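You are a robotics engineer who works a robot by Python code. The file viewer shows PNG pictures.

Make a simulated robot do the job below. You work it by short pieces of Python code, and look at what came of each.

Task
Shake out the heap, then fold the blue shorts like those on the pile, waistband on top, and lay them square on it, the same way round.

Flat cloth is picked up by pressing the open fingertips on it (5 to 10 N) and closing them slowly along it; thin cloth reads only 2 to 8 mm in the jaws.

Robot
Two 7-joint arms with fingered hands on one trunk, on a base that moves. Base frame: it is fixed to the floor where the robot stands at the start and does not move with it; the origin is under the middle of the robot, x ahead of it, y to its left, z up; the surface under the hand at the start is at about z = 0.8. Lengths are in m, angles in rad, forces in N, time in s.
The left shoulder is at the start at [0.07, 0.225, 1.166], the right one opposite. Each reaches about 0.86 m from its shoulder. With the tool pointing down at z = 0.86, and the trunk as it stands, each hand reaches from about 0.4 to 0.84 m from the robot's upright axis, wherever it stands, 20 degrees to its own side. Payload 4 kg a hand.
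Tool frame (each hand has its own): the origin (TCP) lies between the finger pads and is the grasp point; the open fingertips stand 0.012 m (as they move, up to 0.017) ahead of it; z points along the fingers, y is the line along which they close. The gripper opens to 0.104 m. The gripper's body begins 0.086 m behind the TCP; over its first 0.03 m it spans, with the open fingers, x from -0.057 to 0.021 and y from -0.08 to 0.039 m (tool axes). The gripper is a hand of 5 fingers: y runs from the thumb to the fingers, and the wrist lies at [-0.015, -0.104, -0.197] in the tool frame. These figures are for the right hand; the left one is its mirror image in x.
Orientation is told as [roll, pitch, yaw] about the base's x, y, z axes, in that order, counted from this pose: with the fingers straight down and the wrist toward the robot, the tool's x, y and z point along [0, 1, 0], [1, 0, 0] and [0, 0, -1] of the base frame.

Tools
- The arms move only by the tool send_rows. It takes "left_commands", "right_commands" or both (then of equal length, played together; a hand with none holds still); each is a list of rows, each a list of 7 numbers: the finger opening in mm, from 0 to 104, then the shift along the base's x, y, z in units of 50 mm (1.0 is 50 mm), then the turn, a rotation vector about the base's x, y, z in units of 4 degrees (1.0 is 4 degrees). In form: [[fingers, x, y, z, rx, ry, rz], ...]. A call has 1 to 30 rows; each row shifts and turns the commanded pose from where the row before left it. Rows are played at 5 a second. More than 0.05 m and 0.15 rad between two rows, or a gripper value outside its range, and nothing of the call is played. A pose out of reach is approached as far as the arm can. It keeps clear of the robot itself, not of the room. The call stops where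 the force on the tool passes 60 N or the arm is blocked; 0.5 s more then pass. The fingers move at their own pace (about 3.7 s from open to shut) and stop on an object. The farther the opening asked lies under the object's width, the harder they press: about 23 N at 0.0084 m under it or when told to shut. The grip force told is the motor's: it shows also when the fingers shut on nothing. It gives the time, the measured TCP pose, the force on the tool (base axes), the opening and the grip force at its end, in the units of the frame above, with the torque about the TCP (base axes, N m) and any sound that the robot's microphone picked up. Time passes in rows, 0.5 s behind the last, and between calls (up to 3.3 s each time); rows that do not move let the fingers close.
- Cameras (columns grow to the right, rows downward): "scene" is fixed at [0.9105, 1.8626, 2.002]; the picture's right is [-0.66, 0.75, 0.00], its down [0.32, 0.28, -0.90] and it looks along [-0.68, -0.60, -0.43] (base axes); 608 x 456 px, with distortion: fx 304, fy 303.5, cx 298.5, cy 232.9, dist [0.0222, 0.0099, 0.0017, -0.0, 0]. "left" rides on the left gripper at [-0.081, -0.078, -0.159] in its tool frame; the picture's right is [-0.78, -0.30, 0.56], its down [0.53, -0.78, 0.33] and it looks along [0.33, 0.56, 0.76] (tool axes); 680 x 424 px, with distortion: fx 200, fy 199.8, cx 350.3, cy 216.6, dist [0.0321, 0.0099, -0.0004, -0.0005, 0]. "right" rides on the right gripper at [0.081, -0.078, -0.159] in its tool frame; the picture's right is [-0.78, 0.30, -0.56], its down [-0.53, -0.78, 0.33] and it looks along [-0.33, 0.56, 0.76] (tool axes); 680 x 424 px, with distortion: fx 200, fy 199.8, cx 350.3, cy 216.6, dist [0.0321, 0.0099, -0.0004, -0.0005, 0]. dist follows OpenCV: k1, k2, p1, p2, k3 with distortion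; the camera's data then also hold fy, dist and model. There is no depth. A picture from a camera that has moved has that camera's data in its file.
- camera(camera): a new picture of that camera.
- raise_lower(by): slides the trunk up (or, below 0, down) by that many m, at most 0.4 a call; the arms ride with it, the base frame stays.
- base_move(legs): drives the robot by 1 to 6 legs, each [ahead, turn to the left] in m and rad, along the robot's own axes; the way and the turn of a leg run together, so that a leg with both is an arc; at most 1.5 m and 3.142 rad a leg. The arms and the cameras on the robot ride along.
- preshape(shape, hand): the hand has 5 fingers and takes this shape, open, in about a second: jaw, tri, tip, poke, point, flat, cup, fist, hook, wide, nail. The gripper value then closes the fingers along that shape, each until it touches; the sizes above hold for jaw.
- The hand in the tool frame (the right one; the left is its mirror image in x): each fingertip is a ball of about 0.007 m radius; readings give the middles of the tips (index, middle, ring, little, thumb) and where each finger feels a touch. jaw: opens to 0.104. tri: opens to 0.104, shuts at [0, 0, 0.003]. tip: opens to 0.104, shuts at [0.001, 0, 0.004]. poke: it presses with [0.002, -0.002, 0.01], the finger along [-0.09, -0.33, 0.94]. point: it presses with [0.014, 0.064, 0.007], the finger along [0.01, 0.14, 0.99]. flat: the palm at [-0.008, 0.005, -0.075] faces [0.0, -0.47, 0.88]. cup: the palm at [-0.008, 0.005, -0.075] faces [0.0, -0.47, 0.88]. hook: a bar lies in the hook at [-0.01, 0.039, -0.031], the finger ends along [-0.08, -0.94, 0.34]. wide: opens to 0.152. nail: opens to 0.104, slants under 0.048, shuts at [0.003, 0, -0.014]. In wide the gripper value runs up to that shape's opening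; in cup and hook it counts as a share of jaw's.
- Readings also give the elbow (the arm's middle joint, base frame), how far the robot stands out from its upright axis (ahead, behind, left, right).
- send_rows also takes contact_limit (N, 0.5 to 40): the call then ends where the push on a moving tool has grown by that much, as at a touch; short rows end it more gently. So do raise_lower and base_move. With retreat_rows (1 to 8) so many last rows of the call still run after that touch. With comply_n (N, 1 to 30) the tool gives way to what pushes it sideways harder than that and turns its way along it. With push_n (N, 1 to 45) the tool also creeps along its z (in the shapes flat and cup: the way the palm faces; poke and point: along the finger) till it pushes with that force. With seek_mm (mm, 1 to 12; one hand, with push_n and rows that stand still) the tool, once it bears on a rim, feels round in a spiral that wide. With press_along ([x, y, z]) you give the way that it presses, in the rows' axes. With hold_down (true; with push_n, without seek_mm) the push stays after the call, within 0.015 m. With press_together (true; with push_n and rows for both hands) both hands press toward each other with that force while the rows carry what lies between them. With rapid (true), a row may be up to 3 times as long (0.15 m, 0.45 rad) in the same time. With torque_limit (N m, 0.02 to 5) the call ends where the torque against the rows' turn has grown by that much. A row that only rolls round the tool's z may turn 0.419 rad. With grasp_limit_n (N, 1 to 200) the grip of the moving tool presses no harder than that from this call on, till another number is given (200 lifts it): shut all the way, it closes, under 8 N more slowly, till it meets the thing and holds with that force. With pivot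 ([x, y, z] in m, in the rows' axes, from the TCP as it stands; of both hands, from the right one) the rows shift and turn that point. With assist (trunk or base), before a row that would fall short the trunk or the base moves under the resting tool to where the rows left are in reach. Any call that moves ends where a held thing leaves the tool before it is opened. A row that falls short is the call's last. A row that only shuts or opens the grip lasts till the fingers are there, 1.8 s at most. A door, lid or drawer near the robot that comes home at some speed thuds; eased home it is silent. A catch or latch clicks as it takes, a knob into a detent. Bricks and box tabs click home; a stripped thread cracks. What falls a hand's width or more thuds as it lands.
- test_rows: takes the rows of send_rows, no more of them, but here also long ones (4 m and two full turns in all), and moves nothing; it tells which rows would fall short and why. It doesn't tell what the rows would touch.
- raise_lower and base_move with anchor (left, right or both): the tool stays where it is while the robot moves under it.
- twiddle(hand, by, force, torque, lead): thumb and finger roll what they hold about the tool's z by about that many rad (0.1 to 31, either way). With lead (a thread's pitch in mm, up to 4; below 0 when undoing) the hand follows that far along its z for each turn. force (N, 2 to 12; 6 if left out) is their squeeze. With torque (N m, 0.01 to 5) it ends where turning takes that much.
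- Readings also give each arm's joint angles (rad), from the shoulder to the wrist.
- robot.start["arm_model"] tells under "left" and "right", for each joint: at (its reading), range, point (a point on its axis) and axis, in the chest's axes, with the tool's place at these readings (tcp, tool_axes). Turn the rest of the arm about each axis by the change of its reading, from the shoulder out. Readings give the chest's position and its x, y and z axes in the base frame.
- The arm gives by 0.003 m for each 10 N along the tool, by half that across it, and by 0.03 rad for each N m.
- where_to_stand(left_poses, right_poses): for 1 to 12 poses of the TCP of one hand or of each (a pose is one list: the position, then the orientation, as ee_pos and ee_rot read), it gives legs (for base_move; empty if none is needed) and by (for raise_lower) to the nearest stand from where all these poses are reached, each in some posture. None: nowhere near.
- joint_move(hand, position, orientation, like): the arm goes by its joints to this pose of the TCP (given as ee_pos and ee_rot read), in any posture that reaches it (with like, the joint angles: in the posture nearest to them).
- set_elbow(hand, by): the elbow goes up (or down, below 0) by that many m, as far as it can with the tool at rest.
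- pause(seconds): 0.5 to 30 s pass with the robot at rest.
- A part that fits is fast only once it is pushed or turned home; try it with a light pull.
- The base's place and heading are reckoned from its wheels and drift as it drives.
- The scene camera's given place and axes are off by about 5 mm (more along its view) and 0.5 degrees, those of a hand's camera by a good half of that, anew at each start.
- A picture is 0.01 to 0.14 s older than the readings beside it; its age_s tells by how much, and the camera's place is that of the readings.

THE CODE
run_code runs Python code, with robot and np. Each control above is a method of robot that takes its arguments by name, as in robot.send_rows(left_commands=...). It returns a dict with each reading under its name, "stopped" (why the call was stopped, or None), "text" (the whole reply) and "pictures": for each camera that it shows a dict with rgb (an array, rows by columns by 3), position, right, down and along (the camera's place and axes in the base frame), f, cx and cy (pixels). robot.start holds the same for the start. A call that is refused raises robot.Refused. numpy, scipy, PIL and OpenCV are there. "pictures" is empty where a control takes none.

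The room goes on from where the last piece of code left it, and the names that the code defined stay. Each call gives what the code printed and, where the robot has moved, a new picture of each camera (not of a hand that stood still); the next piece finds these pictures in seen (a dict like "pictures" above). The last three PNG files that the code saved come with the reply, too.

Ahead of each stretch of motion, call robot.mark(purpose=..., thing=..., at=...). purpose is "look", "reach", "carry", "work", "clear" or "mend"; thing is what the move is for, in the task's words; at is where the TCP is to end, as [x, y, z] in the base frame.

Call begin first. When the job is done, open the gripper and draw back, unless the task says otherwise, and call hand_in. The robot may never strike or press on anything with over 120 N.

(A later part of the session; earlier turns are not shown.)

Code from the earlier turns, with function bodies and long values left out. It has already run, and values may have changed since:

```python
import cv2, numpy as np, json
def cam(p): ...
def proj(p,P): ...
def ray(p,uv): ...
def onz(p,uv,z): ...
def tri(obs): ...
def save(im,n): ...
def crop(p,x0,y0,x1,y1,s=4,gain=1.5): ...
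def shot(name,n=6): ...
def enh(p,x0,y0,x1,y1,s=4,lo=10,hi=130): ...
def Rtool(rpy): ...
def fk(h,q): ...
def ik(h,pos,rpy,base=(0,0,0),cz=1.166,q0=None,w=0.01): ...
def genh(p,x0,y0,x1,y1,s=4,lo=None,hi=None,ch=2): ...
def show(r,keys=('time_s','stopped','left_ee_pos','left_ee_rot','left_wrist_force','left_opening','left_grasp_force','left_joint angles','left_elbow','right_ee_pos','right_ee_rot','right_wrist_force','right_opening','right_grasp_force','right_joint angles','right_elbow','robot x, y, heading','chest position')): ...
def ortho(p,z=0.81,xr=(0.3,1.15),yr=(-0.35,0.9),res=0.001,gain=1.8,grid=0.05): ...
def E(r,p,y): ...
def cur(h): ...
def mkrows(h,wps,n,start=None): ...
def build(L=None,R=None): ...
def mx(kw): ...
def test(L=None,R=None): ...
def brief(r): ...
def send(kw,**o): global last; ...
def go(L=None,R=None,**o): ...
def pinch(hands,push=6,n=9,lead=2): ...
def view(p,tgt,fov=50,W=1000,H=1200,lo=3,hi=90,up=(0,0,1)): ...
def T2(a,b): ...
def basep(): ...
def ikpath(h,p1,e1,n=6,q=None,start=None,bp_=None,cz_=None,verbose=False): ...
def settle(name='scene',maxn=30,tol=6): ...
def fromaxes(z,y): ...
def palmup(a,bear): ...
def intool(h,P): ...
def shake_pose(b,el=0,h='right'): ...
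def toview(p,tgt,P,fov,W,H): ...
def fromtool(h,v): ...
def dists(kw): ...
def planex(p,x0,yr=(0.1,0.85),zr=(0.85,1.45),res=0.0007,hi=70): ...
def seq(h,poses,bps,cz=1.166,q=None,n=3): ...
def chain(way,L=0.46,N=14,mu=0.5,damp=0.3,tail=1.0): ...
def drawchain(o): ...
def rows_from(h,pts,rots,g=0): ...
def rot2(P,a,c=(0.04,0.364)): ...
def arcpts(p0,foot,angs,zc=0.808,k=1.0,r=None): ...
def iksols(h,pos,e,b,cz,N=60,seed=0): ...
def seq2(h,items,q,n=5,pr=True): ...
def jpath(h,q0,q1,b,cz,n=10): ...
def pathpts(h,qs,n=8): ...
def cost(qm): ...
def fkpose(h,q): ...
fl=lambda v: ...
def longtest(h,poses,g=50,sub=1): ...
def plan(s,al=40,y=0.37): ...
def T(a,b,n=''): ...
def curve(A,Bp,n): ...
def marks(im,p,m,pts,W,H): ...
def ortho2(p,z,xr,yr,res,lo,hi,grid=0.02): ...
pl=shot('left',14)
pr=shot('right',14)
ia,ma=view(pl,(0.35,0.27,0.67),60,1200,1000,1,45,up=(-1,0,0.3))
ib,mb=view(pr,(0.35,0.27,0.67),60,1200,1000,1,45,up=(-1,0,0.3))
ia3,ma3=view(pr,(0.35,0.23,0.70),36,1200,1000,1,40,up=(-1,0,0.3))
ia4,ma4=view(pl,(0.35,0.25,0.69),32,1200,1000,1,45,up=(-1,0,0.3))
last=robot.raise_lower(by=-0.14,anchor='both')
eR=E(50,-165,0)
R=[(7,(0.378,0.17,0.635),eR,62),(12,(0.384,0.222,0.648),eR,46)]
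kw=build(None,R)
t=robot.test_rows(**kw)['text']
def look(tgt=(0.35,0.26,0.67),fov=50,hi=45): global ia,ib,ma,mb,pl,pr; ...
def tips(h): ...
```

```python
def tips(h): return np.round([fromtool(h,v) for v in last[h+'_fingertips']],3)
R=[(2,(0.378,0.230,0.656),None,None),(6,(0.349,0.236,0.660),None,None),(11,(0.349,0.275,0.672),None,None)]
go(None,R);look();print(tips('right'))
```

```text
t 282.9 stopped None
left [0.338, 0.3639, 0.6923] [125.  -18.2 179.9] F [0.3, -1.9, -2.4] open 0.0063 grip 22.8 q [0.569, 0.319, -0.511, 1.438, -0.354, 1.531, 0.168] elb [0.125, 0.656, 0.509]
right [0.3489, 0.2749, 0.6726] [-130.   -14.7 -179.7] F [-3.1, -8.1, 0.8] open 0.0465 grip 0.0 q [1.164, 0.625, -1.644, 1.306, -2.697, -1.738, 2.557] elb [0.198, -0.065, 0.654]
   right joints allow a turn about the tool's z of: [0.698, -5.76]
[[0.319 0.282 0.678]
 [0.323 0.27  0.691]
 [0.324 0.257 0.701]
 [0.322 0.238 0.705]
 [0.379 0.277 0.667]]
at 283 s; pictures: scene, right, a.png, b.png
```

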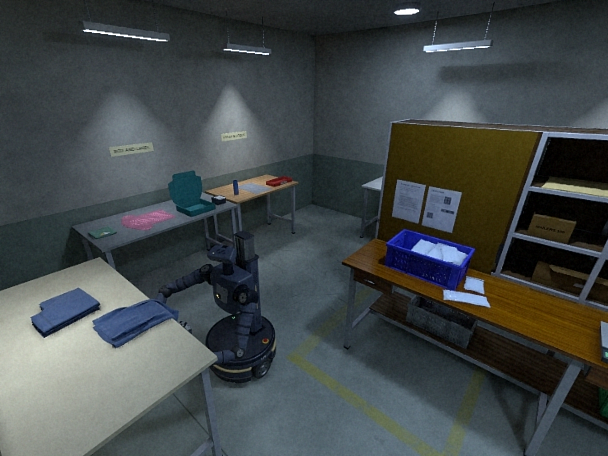

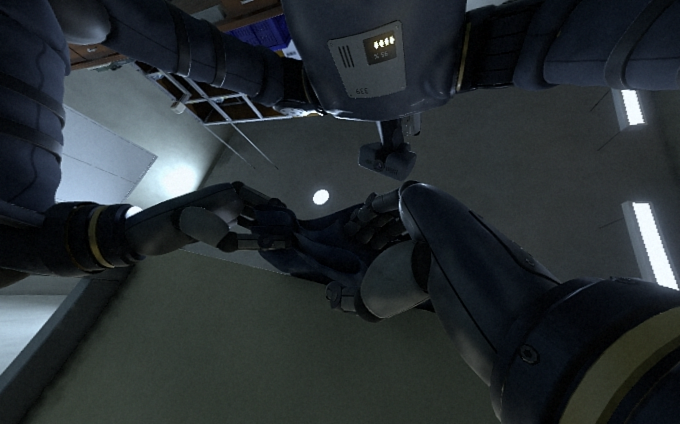

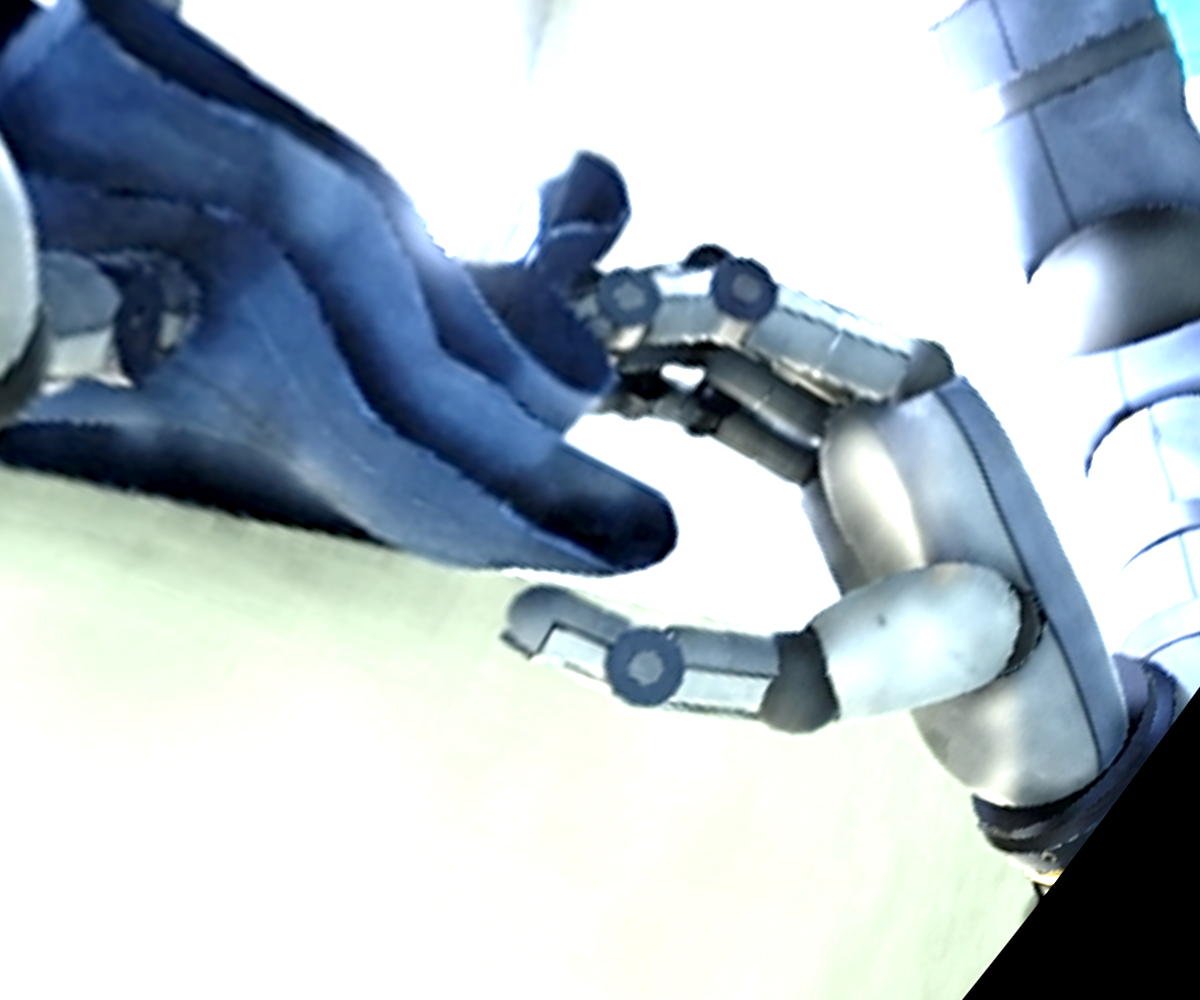

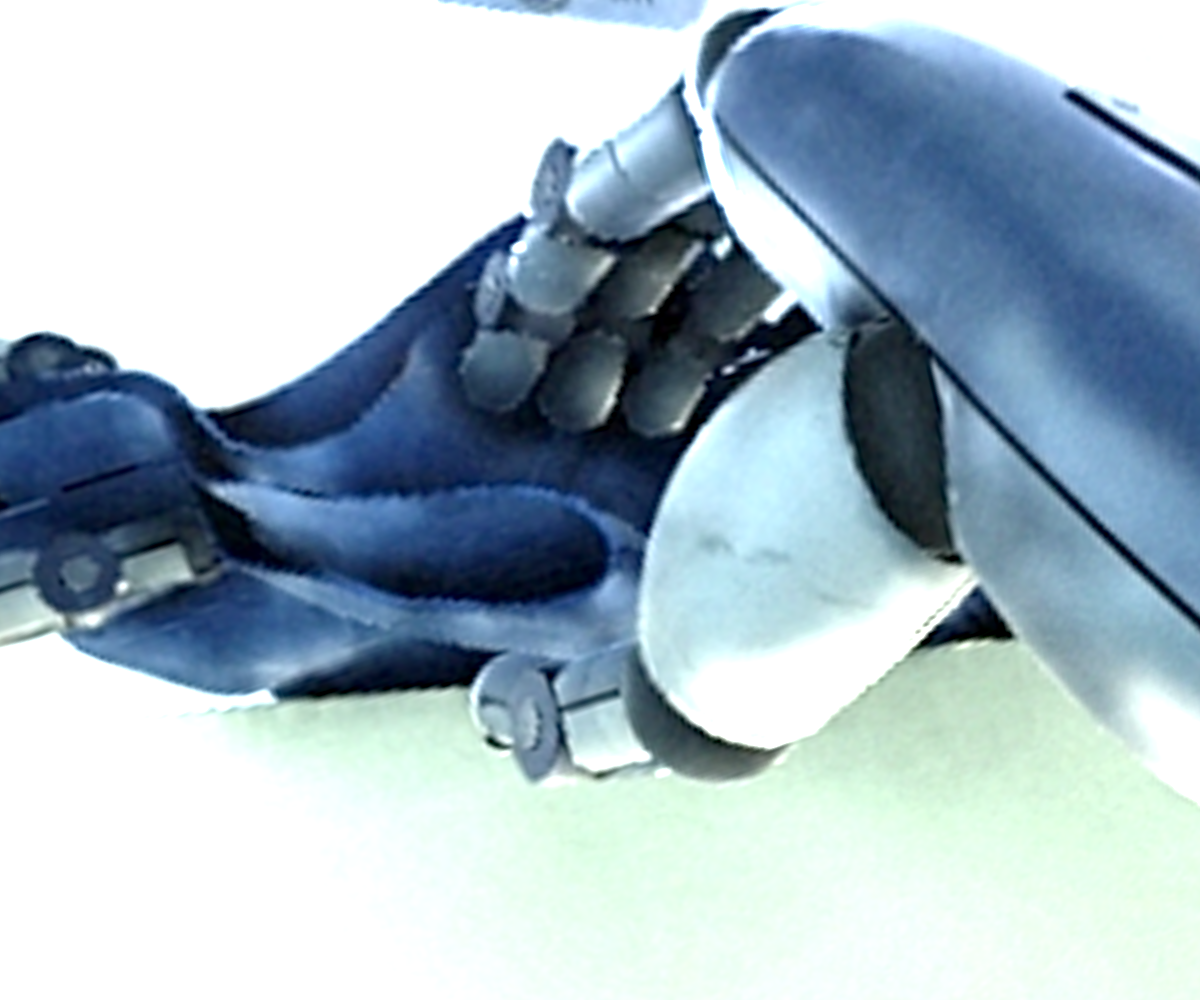

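```python
T((608,380),(415,345),'top rim corner');T((676,530),(606,545),'bottom corner');T((585,152),(530,220),'bulge?')
ia3,ma3=view(pr,(0.33,0.29,0.67),30,1200,1000,1,30,up=(-1,0,0.3));save(ia3,'a')
ia4,ma4=view(pl,(0.33,0.28,0.675),24,1200,1000,1,40,up=(-1,0,0.3));save(ia4,'b')
ps=shot('scene',10);save(view(ps,(0.45,0.28,0.78),18,1200,900,5,200)[0],'c')
```

```text
top rim corner [0.3249 0.2851 0.6534] err 0.0032
bottom corner [0.3567 0.2543 0.6524] err 0.0038
bulge? [0.2799 0.2758 0.6874] err 0.0064
at 283 s; pictures: a.png, b.png, c.png
```

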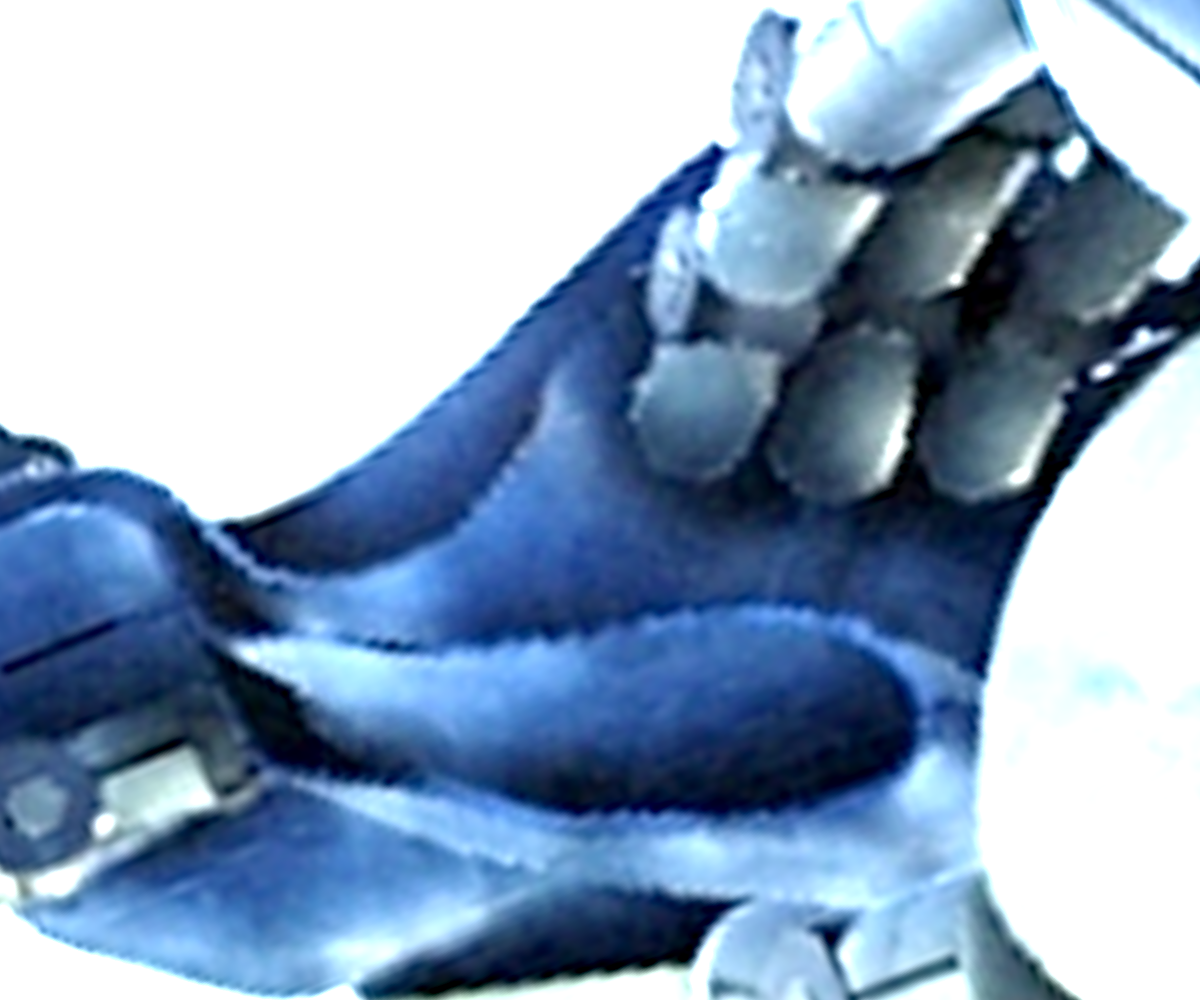

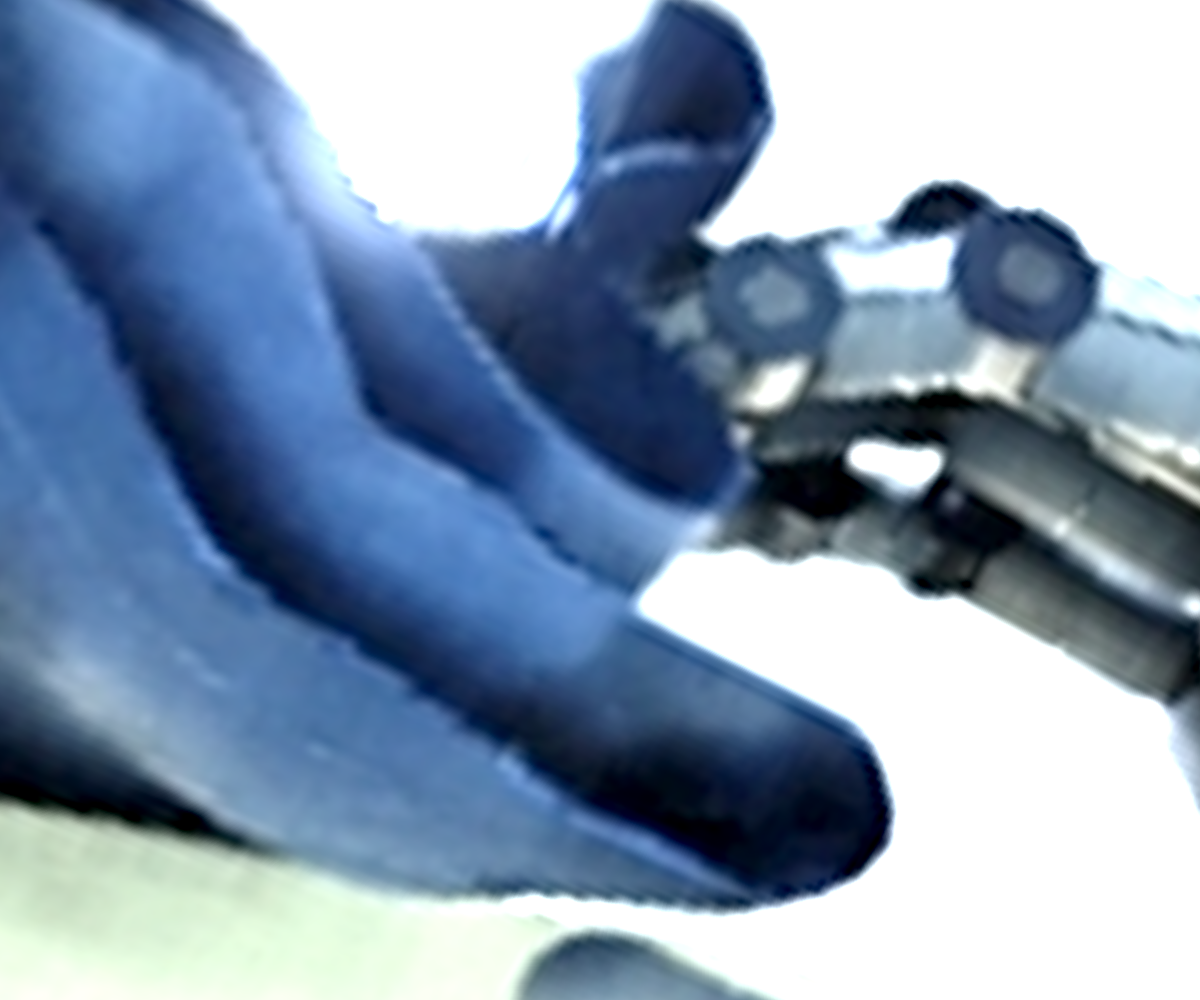

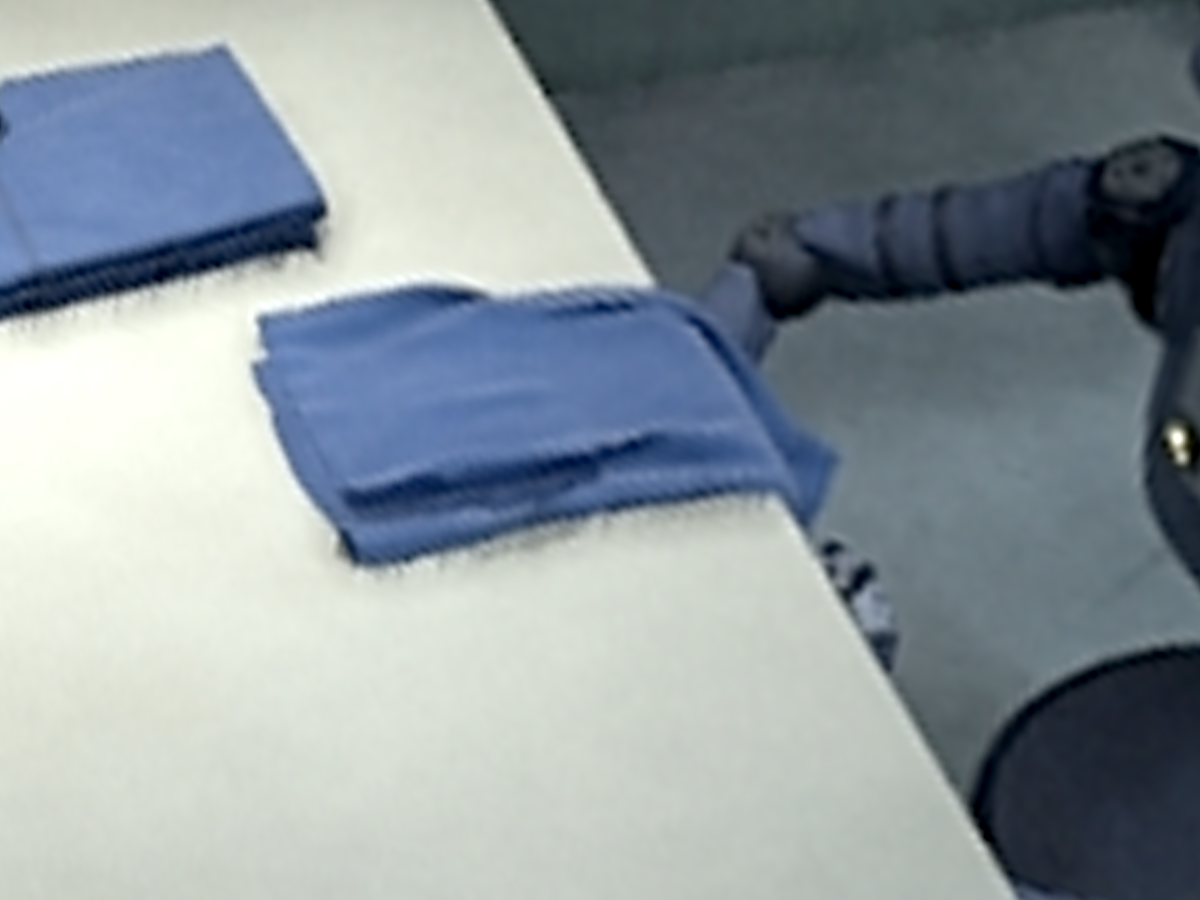

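```python
R=[(9,(0.351,0.272,0.671),None,0),(11,None,None,0)]
go(None,R);look();print(tips('right'))
```

```text
t 285.7 stopped None
left [0.338, 0.3638, 0.6923] [125.  -18.2 179.9] F [0.3, -2.2, -2.5] open 0.0063 grip 23.6 q [0.569, 0.319, -0.511, 1.438, -0.354, 1.531, 0.168] elb [0.125, 0.656, 0.509]
right [0.3517, 0.2724, 0.6703] [-130.   -14.7 -179.7] F [-3.4, -6.0, 0.0] open 0.0106 grip 22.6 q [1.162, 0.62, -1.644, 1.286, -2.697, -1.752, 2.562] elb [0.198, -0.064, 0.653]
   right joints allow a turn about the tool's z of: [0.698, -5.76]
[[0.339 0.279 0.671]
 [0.343 0.267 0.684]
 [0.35  0.256 0.693]
 [0.349 0.237 0.696]
 [0.356 0.272 0.668]]
at 286 s; pictures: scene, right, a.png, b.png
```

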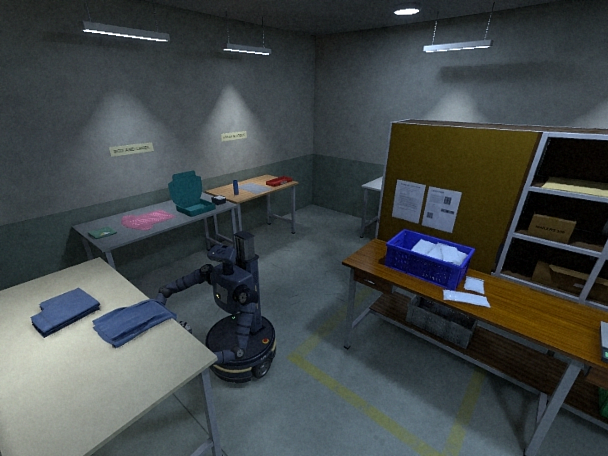

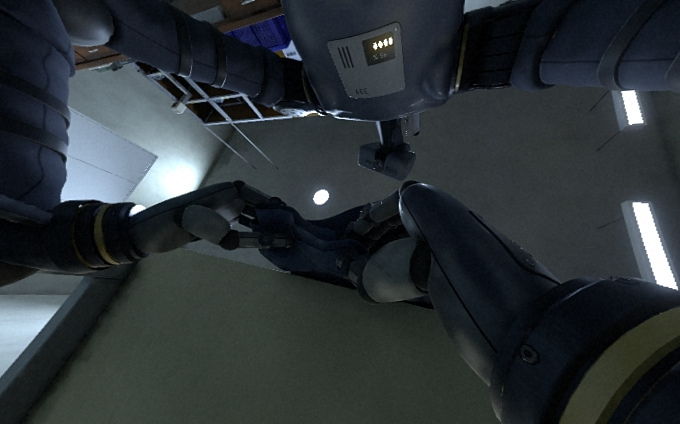

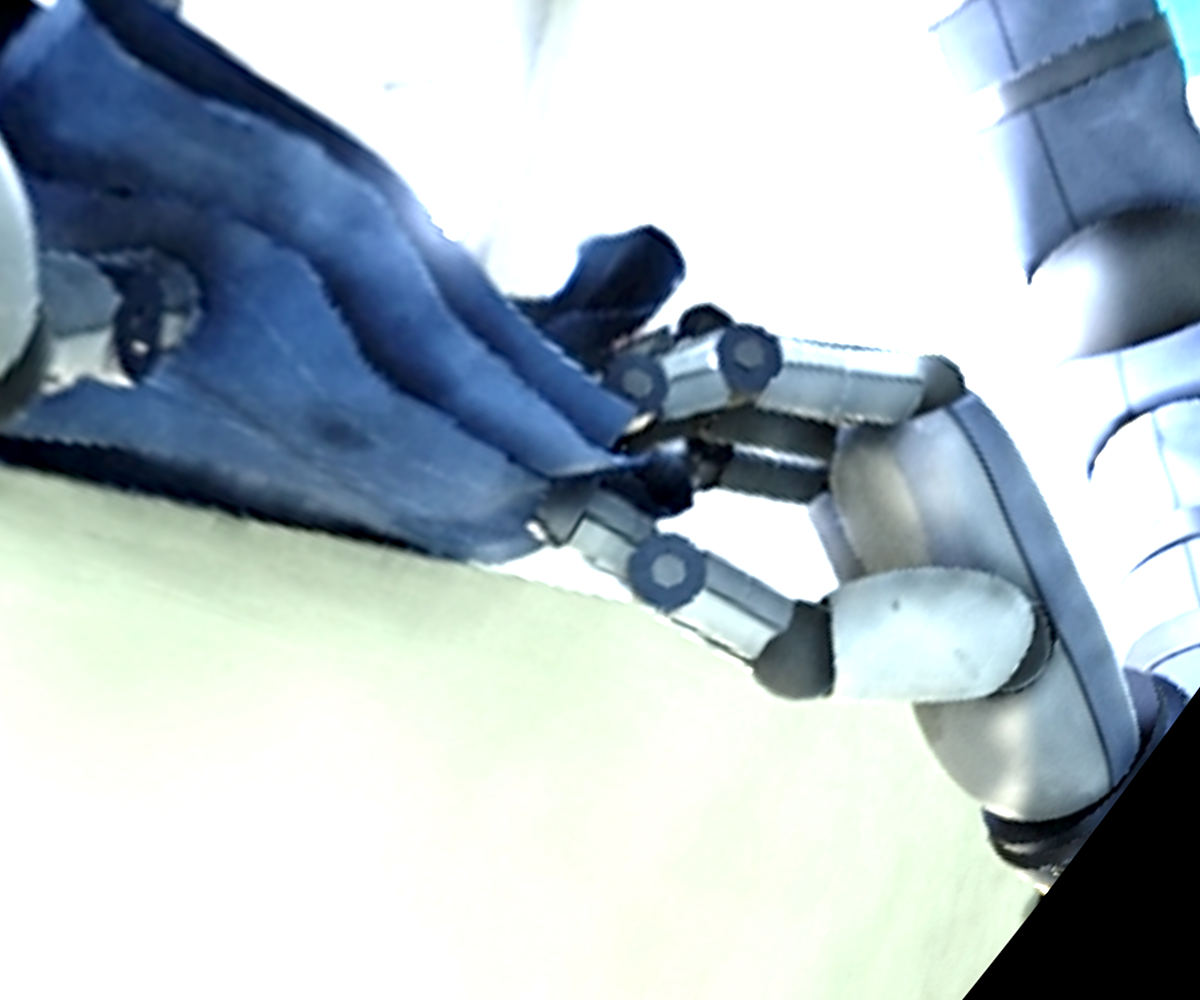

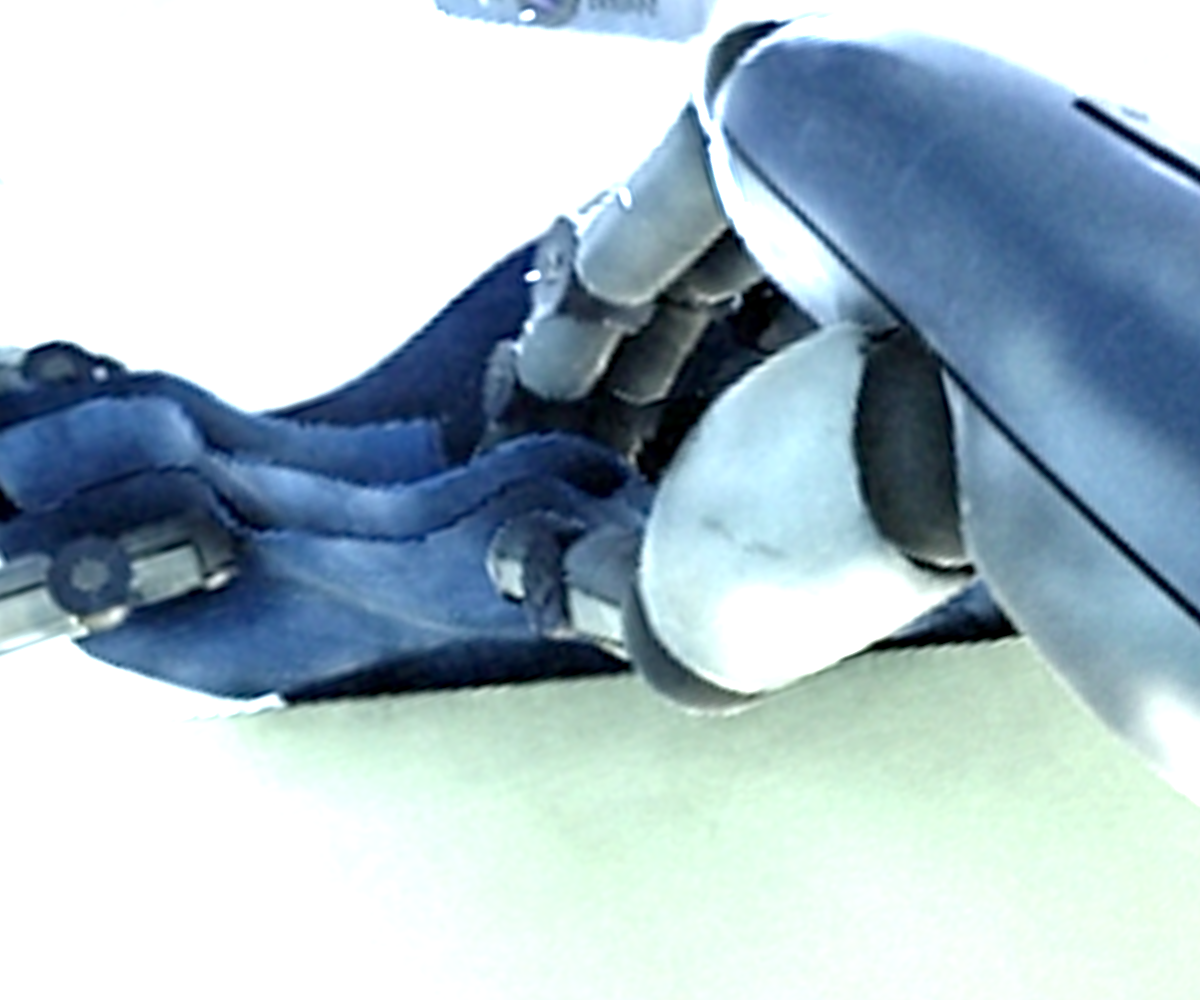

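```python
robot.mark(purpose='mend',thing='uneven waistband corners of the blue shorts',at=[0.349,0.222,0.683])
L=[(4,None,None,24),(10,(0.348,0.362,0.690),None,58),(16,(0.352,0.345,0.686),None,62)]
R=[(7,None,None,0),(16,(0.349,0.222,0.683),None,0)]
go(L,R);look((0.35,0.28,0.67),62);print(tips('right'),tips('left'))
save(np.vstack([ortho2(pl,0.655,(0.26,0.42),(0.13,0.43),0.00025,1,50),ortho2(pr,0.655,(0.26,0.42),(0.13,0.43),0.00025,1,50)]),'c')
```

```text
t 290.0 stopped None
left [0.3516, 0.3451, 0.6859] [125.  -18.2 179.9] F [-0.8, 0.6, -1.3] open 0.0611 grip 0.1 q [0.609, 0.267, -0.536, 1.353, -0.375, 1.55, 0.141] elb [0.138, 0.639, 0.512]
right [0.3485, 0.2219, 0.6834] [-129.9  -14.7 -179.8] F [-4.5, -3.8, -1.7] open 0.0046 grip 22.7 q [1.182, 0.733, -1.641, 1.321, -2.684, -1.815, 2.613] elb [0.181, -0.094, 0.667]
   left joints allow a turn about the tool's z of: [5.76, -5.934]
   right joints allow a turn about the tool's z of: [0.524, -2.269]
[[0.337 0.23  0.683]
 [0.341 0.218 0.696]
 [0.35  0.204 0.705]
 [0.349 0.186 0.709]
 [0.353 0.224 0.681]] [[0.315 0.339 0.695]
 [0.32  0.348 0.708]
 [0.322 0.362 0.719]
 [0.322 0.38  0.725]
 [0.389 0.342 0.675]]
at 290 s; pictures: scene, right, left, a.png, b.png, c.png
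```

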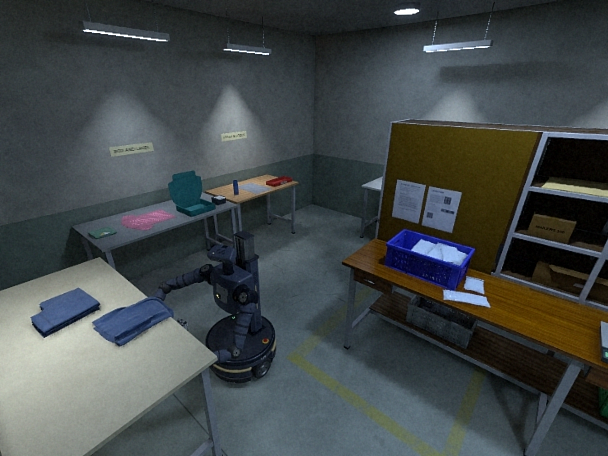

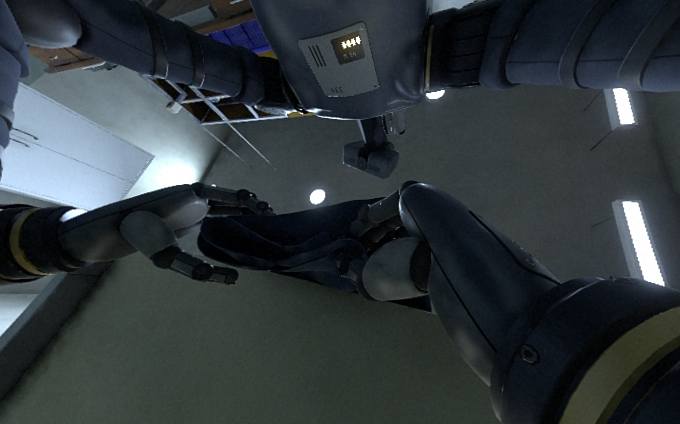

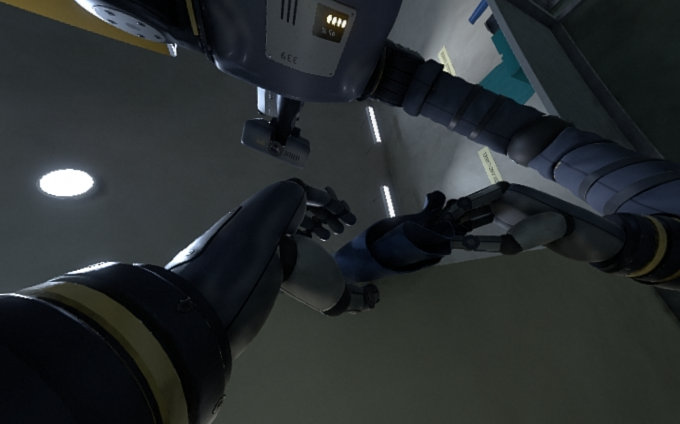

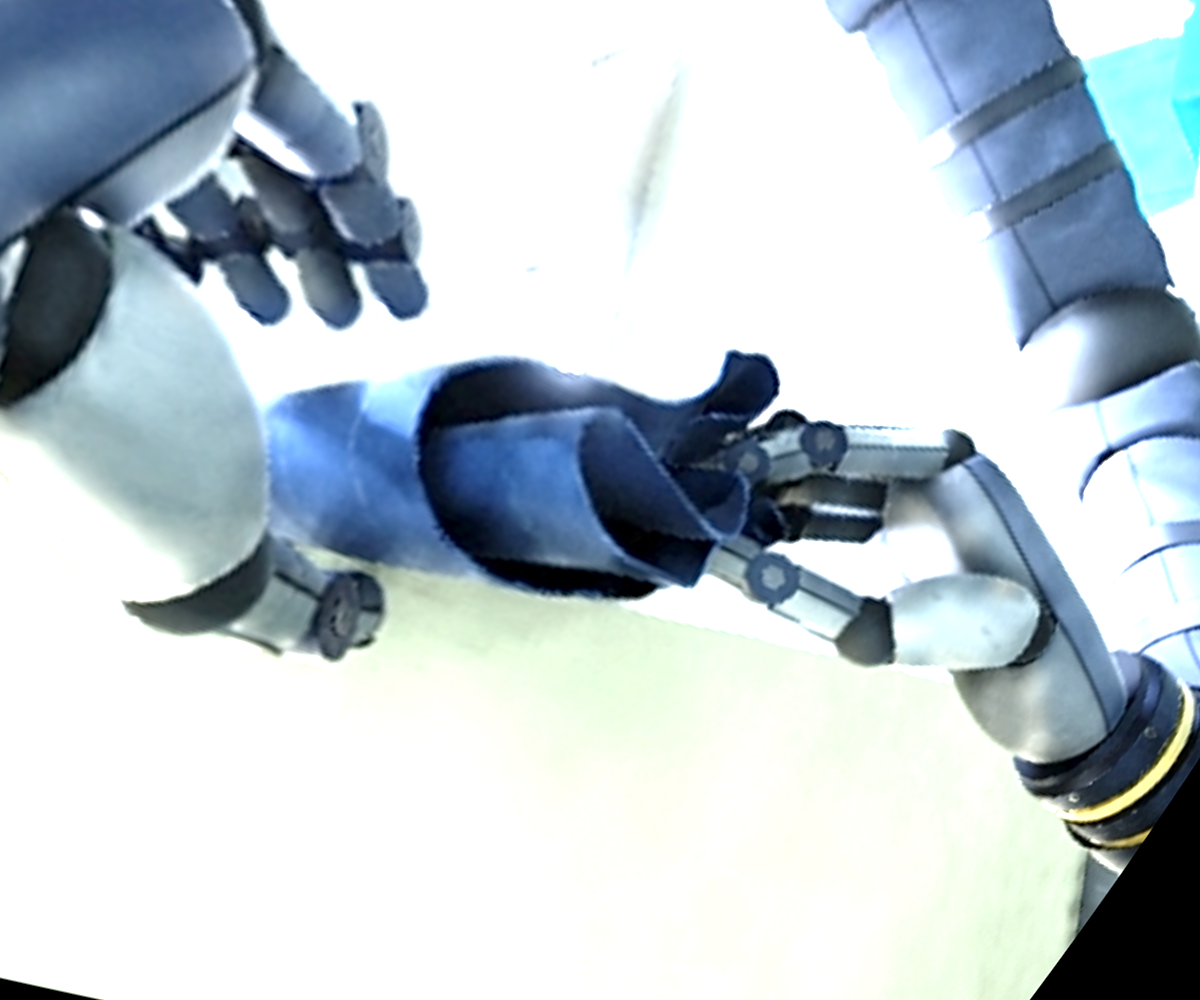

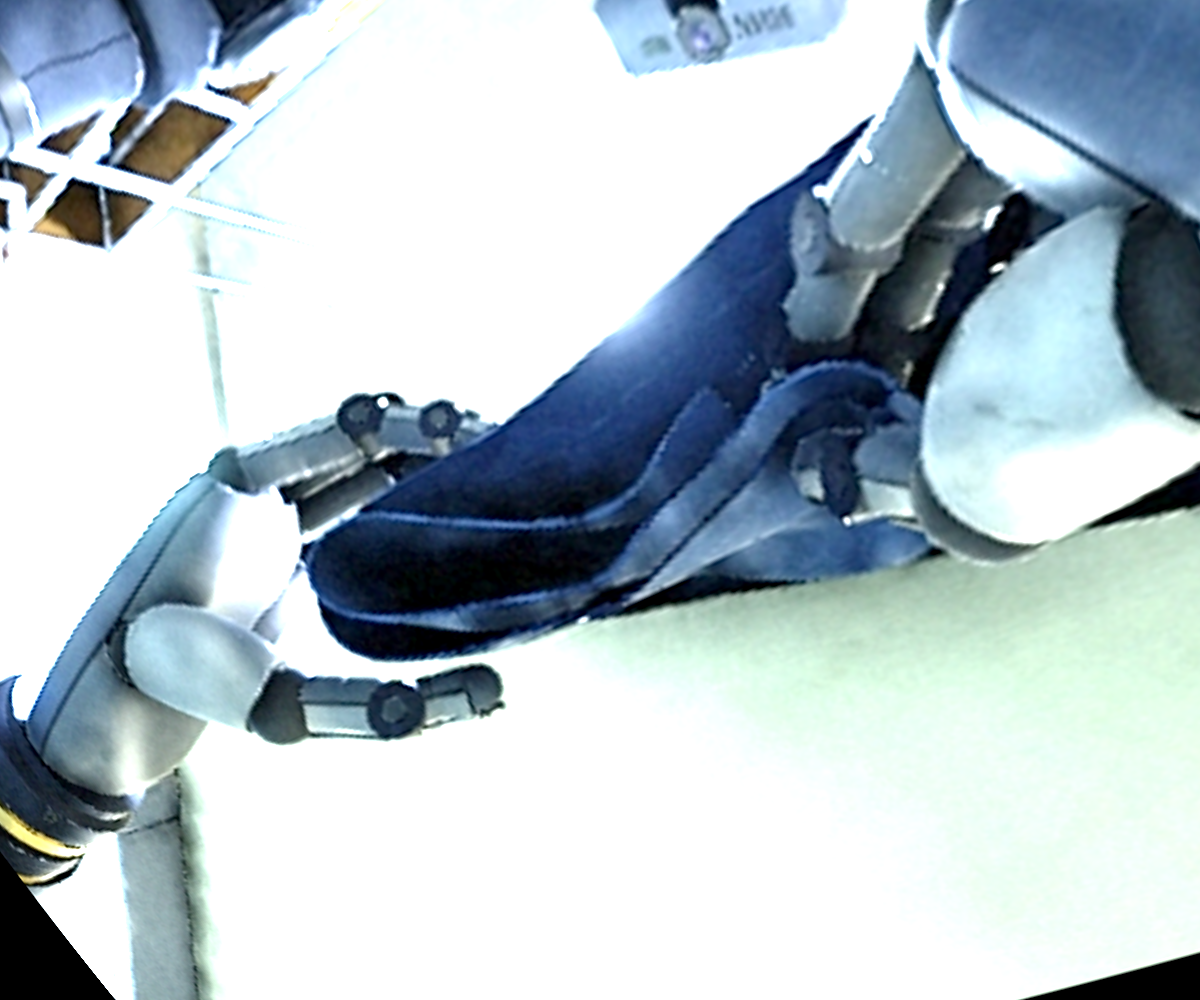

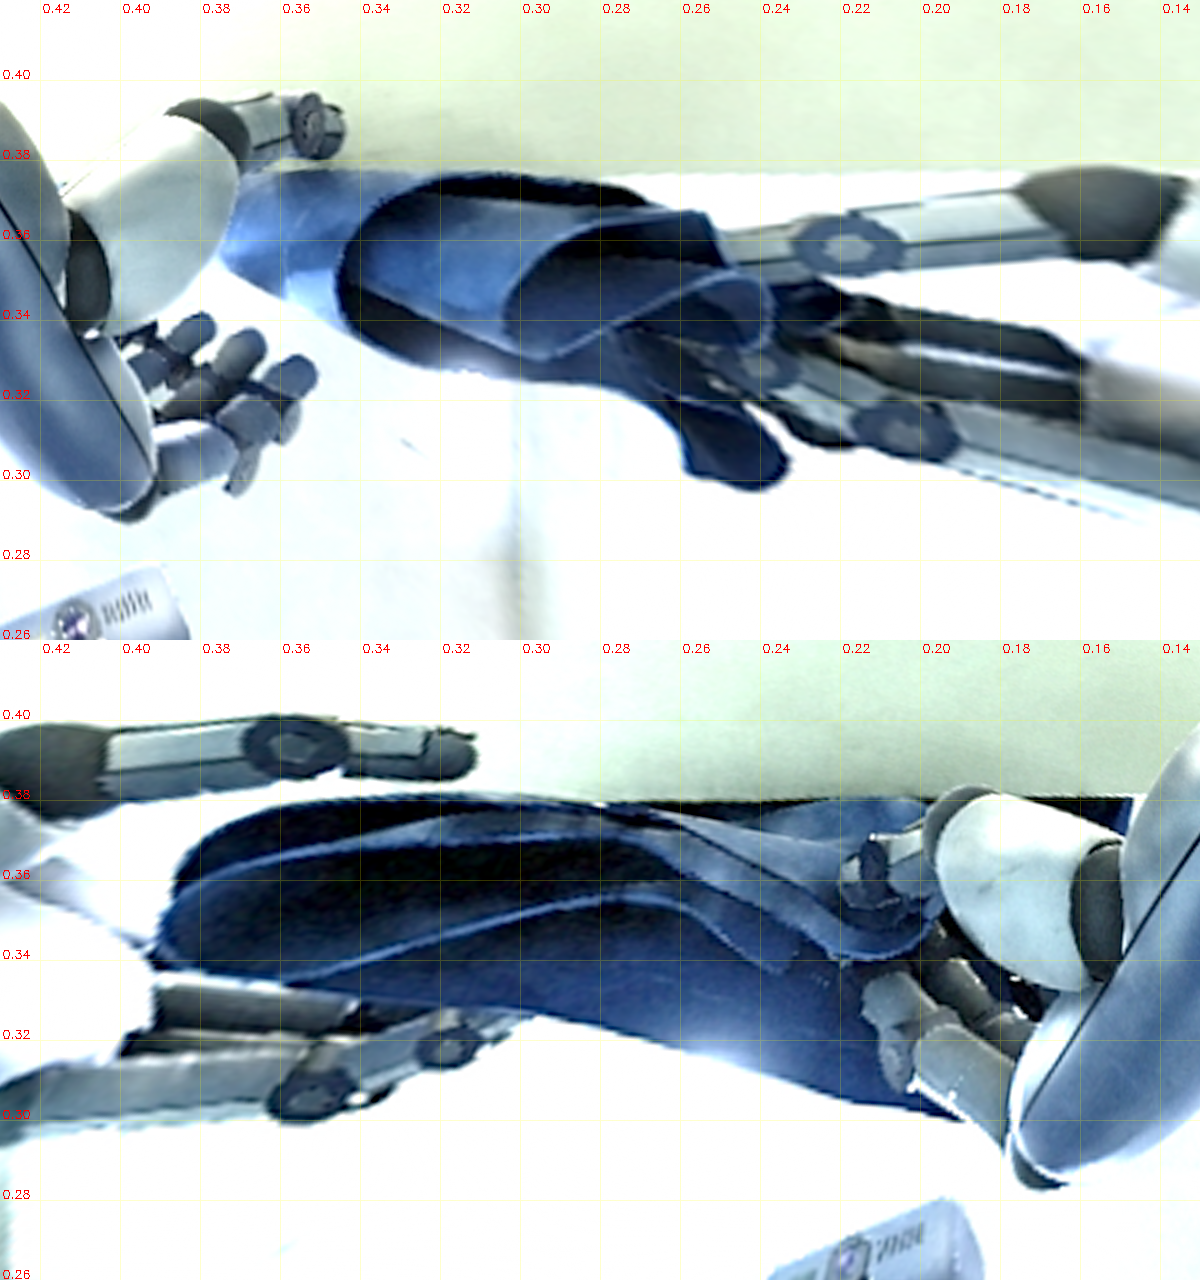

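```python
pl=shot('left',24);pr=shot('right',24)
ia3,ma3=view(pl,(0.35,0.335,0.67),36,1200,1000,2,42,up=(-1,0,0.3));save(ia3,'a')
ia4,ma4=view(pl,(0.33,0.25,0.665),22,1200,1000,1,30,up=(-1,0,0.3));save(ia4,'b')
ps=shot('scene',16);save(view(ps,(0.45,0.28,0.78),18,1200,900,5,150)[0],'c')
T((419,450),(312,590),'outer apex');T((581,460),(308,560),'inner apex');T((748,495),(715,390),'back layer bend')
```

```text
outer apex [0.3571 0.3567 0.6343] err 0.0005
inner apex [0.3524 0.3336 0.6196] err 0.0003
back layer bend [0.3371 0.2345 0.6574] err 0.0002
at 290 s; pictures: a.png, b.png, c.png
```

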